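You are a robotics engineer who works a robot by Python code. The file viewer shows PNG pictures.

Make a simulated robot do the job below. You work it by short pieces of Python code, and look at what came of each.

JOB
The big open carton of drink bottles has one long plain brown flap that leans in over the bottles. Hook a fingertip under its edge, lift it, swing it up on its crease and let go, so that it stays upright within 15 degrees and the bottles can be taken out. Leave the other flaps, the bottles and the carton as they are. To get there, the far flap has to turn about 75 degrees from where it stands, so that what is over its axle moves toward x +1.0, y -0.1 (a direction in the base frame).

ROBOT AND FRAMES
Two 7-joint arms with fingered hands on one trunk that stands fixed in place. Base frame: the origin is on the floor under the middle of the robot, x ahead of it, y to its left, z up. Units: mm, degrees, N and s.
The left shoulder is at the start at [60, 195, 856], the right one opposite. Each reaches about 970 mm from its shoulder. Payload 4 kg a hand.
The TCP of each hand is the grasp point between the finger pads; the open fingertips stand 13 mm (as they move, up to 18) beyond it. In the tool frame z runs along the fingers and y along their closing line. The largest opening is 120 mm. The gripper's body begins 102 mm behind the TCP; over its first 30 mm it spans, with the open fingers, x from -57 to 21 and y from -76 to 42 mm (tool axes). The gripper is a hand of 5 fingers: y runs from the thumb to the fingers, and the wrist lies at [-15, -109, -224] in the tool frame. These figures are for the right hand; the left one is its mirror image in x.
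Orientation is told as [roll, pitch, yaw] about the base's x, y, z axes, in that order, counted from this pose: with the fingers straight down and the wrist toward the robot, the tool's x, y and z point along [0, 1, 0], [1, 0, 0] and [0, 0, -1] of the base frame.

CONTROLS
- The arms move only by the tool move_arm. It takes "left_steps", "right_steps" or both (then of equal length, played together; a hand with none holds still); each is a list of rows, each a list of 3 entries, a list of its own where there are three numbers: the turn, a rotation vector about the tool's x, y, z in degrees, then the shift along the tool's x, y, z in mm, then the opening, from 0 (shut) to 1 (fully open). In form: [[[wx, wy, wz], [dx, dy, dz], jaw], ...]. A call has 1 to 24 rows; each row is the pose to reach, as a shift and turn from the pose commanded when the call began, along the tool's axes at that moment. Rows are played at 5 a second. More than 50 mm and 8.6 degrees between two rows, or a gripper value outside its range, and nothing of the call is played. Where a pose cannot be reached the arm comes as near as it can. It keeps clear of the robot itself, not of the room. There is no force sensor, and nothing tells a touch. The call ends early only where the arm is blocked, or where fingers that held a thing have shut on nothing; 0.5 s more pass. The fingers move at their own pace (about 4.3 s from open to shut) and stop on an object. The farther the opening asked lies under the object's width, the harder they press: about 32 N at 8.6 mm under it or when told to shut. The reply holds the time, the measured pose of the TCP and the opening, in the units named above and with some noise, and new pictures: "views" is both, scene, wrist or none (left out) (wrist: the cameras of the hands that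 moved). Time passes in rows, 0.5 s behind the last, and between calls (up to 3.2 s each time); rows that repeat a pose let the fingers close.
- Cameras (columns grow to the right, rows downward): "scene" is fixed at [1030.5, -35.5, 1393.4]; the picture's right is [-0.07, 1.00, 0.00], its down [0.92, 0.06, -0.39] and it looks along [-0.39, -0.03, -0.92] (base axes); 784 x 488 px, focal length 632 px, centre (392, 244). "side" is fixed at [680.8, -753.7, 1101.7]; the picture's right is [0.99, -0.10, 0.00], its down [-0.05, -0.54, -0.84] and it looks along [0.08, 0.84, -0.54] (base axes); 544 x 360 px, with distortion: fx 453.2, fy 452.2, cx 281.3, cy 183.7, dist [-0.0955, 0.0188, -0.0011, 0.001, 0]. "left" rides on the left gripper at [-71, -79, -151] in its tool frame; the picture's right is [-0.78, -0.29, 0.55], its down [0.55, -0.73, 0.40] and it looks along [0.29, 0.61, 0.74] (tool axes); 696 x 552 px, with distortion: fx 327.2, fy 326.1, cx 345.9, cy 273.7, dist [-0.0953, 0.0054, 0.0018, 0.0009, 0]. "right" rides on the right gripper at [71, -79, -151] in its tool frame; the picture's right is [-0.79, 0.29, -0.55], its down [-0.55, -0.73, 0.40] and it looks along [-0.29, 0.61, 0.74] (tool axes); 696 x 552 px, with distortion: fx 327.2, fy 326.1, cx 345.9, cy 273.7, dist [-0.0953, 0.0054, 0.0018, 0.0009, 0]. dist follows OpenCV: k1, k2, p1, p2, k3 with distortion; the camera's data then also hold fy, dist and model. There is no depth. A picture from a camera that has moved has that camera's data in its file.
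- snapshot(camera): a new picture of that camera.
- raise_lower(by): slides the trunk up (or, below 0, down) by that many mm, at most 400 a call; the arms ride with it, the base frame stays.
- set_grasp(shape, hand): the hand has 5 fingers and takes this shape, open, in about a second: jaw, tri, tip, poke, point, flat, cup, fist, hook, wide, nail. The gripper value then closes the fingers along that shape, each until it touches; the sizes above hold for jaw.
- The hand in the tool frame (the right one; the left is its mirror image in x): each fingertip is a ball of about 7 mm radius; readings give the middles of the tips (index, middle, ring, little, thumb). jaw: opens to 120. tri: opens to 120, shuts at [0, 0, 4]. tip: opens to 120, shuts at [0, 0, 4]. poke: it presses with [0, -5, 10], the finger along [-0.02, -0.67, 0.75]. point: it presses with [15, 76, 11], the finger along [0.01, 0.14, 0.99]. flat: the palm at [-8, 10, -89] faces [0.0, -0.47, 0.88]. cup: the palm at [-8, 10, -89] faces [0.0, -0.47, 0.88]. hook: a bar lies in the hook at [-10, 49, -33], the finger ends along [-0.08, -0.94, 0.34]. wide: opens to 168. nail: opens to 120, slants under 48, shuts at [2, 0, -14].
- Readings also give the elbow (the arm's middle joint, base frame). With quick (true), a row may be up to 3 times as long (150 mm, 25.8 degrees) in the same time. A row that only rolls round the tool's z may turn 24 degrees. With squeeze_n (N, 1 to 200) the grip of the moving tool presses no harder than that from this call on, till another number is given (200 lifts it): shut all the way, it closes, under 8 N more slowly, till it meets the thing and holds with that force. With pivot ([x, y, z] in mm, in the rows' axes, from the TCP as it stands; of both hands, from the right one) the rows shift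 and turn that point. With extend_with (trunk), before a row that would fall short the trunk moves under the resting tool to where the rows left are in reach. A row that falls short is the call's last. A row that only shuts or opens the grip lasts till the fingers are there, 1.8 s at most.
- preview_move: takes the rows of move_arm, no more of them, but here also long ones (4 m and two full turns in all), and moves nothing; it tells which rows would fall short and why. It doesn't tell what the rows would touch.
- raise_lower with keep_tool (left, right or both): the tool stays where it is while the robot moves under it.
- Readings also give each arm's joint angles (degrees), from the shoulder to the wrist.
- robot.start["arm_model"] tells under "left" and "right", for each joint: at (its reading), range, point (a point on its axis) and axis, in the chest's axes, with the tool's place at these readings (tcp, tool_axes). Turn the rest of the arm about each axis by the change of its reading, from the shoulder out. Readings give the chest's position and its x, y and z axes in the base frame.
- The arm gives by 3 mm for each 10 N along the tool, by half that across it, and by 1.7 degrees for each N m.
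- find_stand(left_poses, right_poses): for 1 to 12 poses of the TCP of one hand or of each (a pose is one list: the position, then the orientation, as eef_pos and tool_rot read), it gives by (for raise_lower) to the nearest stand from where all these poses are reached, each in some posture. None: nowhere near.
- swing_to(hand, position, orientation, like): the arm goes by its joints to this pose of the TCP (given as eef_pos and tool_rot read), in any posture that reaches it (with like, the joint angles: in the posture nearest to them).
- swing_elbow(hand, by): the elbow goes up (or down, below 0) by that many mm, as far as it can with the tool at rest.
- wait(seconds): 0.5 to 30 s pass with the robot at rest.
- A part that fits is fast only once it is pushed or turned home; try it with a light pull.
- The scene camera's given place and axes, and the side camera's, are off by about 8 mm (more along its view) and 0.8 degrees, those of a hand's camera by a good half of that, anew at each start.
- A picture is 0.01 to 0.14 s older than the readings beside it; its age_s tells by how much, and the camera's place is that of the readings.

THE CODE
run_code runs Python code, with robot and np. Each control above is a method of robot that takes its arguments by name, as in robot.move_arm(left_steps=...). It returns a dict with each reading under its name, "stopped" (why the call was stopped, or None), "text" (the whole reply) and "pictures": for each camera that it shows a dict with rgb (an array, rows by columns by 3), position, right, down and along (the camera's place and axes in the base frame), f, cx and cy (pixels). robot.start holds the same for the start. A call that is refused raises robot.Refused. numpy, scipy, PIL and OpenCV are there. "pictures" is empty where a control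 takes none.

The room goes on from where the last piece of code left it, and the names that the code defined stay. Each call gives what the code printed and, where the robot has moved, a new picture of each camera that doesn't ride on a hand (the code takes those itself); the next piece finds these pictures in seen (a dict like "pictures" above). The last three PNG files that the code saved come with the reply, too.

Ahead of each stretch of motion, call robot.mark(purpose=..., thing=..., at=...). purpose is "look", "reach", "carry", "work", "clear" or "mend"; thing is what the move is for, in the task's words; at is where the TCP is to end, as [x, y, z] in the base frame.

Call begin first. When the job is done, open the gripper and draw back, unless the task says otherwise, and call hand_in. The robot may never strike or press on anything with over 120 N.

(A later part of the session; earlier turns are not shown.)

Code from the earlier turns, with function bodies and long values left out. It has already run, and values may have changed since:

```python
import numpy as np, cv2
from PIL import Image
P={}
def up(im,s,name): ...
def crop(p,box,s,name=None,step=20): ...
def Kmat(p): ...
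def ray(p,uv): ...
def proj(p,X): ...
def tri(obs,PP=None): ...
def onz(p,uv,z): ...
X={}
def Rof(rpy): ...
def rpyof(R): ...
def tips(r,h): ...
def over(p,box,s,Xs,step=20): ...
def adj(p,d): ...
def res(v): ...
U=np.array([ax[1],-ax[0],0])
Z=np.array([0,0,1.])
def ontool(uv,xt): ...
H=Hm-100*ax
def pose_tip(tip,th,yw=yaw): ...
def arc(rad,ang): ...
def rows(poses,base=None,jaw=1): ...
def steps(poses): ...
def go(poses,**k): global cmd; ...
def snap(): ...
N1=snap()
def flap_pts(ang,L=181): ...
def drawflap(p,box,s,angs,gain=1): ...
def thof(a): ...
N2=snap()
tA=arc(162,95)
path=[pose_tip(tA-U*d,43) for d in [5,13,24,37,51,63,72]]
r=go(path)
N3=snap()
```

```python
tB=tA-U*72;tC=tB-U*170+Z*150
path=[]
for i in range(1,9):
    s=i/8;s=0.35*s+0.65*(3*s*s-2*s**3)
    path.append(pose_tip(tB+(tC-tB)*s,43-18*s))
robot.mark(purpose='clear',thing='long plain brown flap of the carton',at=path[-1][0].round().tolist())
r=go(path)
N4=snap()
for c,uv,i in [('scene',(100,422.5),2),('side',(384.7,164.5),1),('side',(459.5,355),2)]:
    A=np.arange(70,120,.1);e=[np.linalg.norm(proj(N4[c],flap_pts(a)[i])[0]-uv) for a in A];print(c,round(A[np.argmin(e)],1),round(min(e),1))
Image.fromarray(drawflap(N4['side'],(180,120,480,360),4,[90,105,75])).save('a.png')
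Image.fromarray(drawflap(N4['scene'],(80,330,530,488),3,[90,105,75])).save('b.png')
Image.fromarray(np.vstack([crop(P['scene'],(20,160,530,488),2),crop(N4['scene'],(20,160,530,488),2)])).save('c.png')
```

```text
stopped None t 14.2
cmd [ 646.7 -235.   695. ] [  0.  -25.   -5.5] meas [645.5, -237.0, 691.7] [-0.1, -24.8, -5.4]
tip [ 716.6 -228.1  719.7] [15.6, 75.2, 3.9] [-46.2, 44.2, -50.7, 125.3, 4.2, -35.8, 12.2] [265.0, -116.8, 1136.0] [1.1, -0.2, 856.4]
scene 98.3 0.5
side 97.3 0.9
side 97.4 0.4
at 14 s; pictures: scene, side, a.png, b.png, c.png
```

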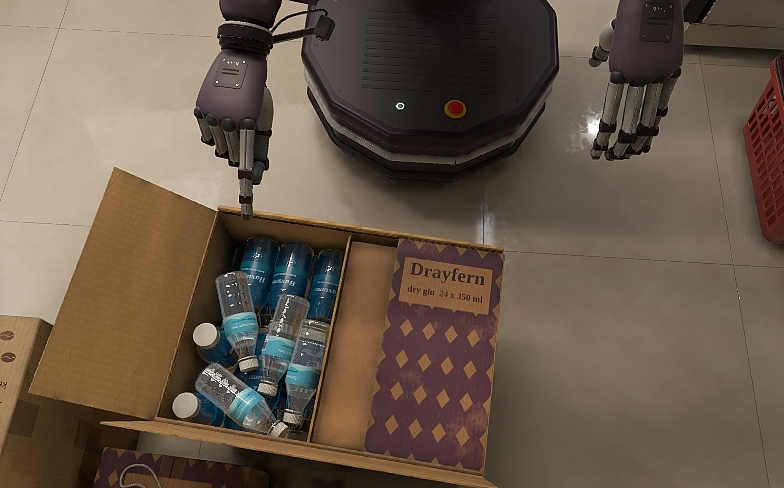

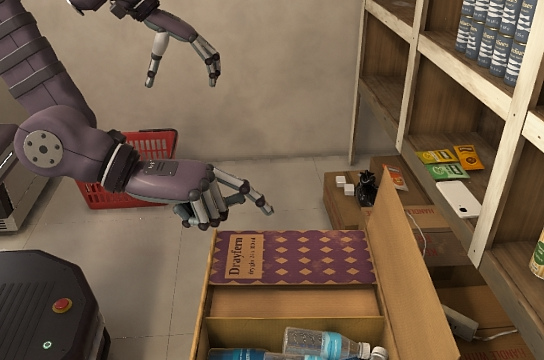

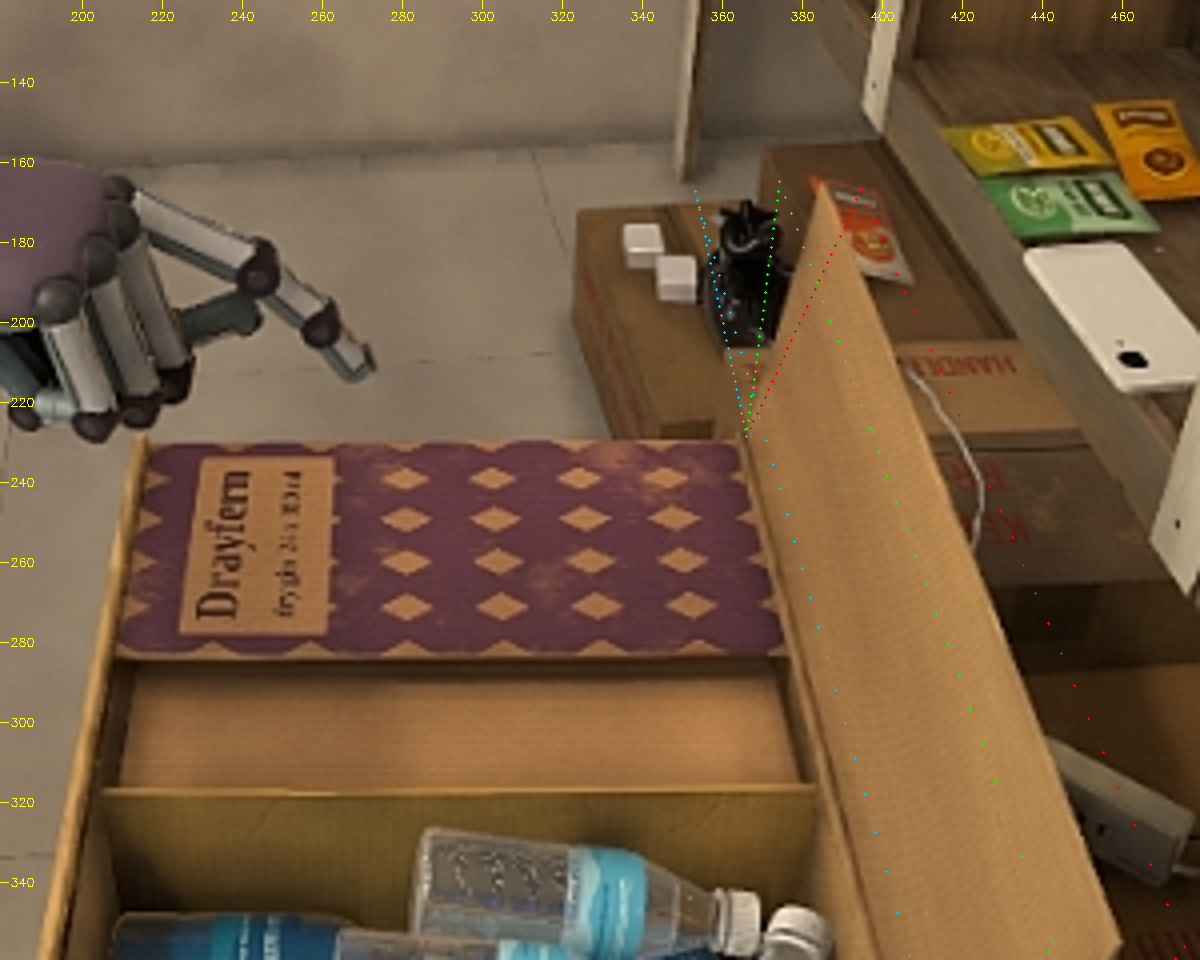

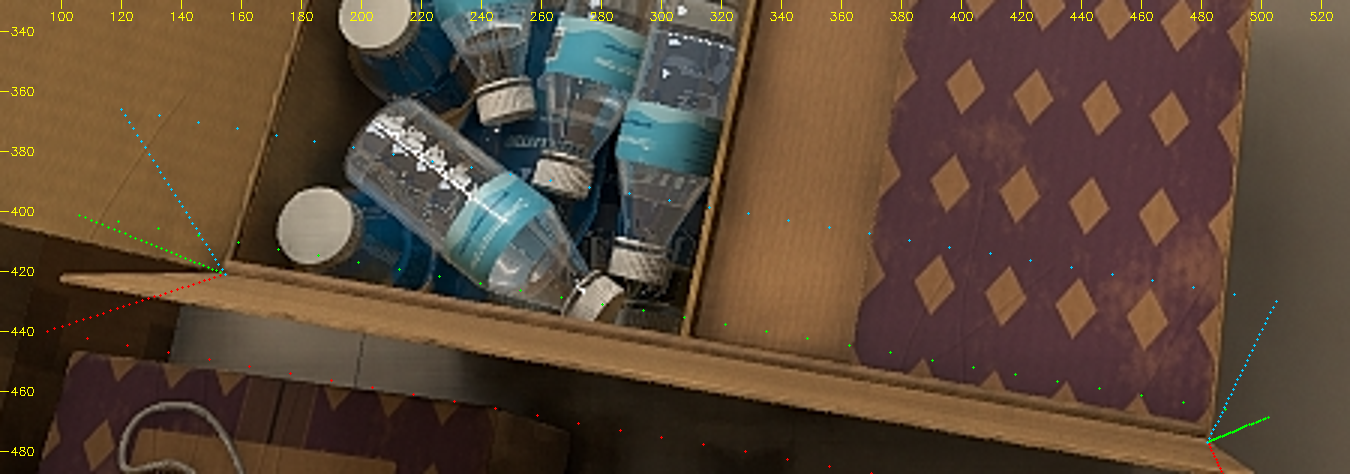

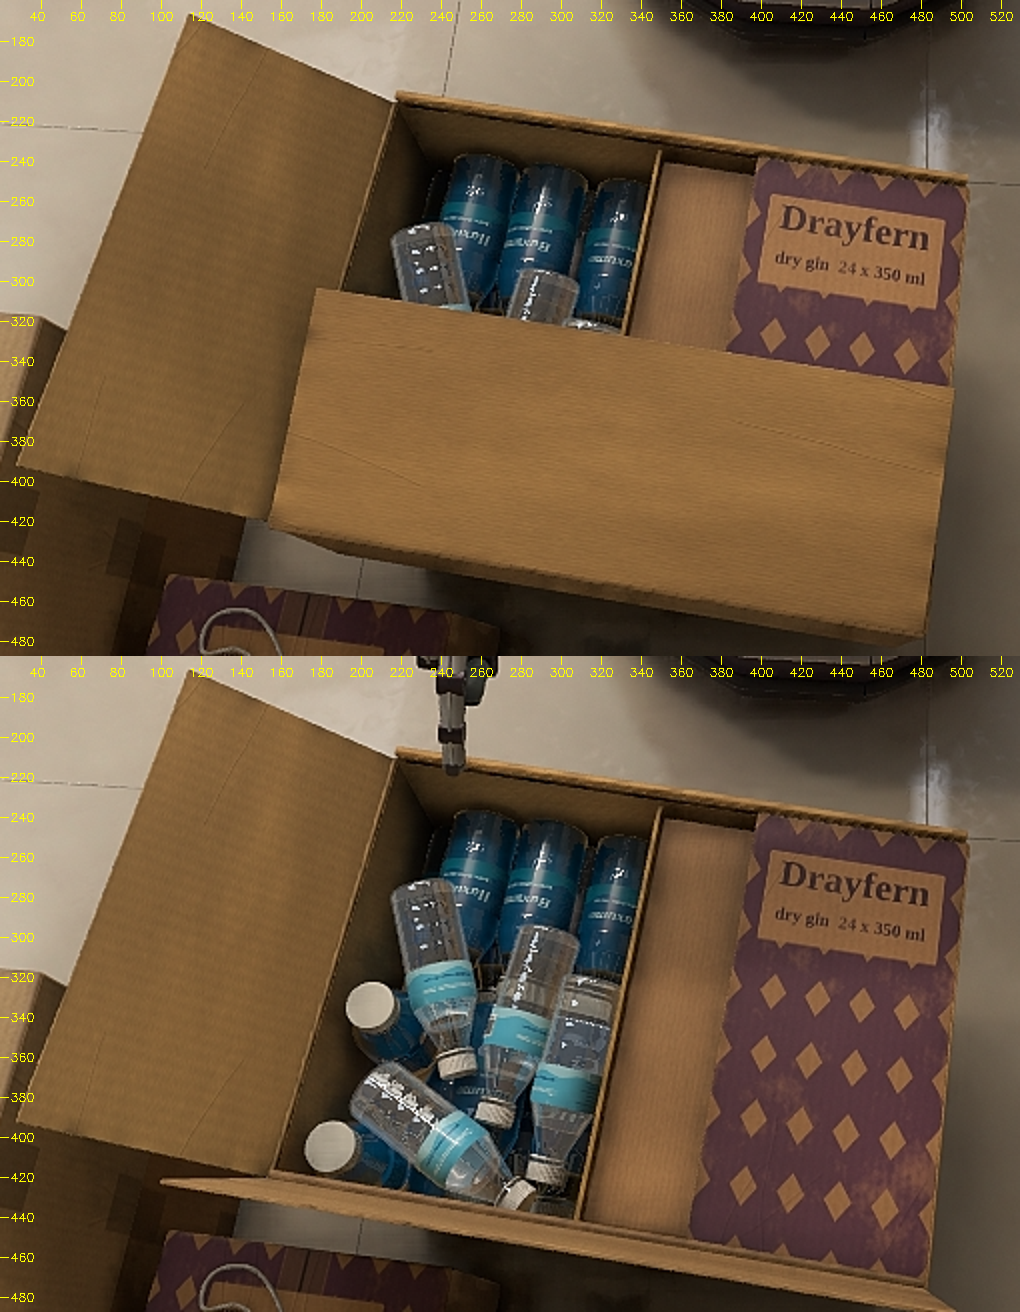

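```python
r=robot.set_grasp(shape='jaw',hand='right')
print(r['stopped'],r['right_finger_gap'],r['right_eef_pos'])
N5=snap()
Image.fromarray(np.hstack([drawflap(n['side'],(340,150,480,360),4,[90,105,75]) for n in (N3,N5)])).save('a.png')
```

```text
None 111.3 [645.9, -236.9, 691.9]
at 15 s; pictures: scene, side, a.png
```

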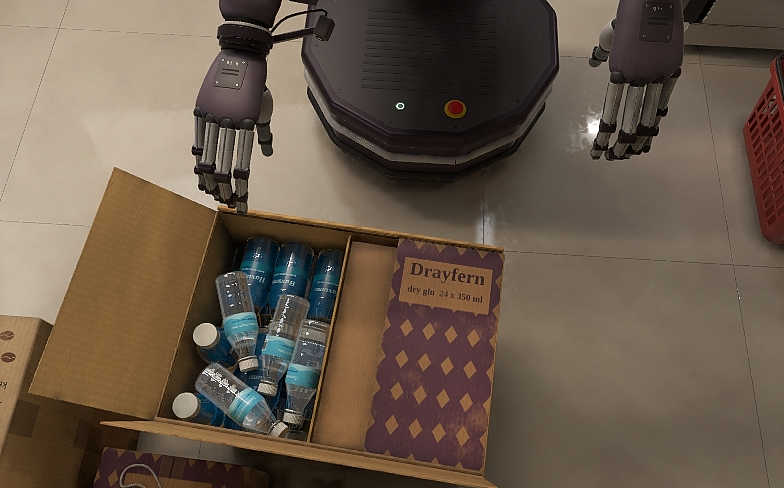

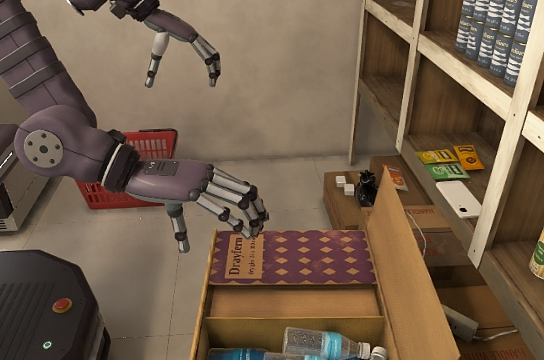

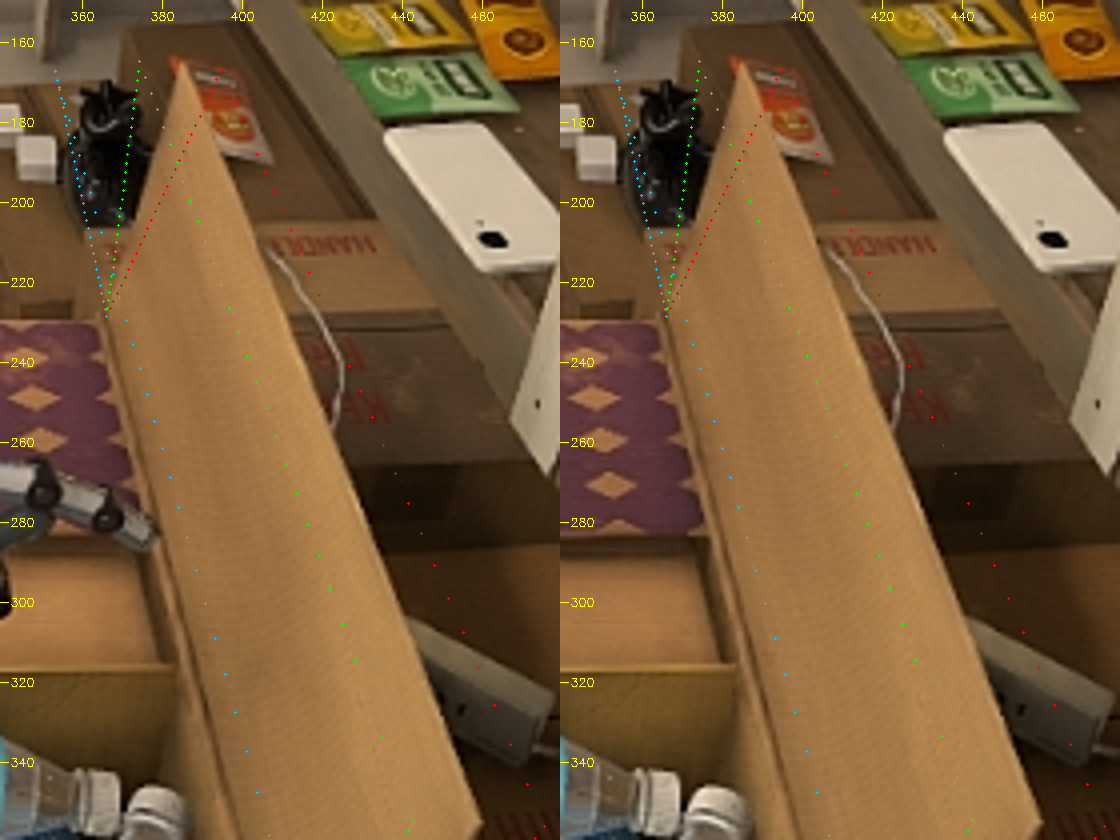

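Request:
hand_in()

```text
Handed in.
```

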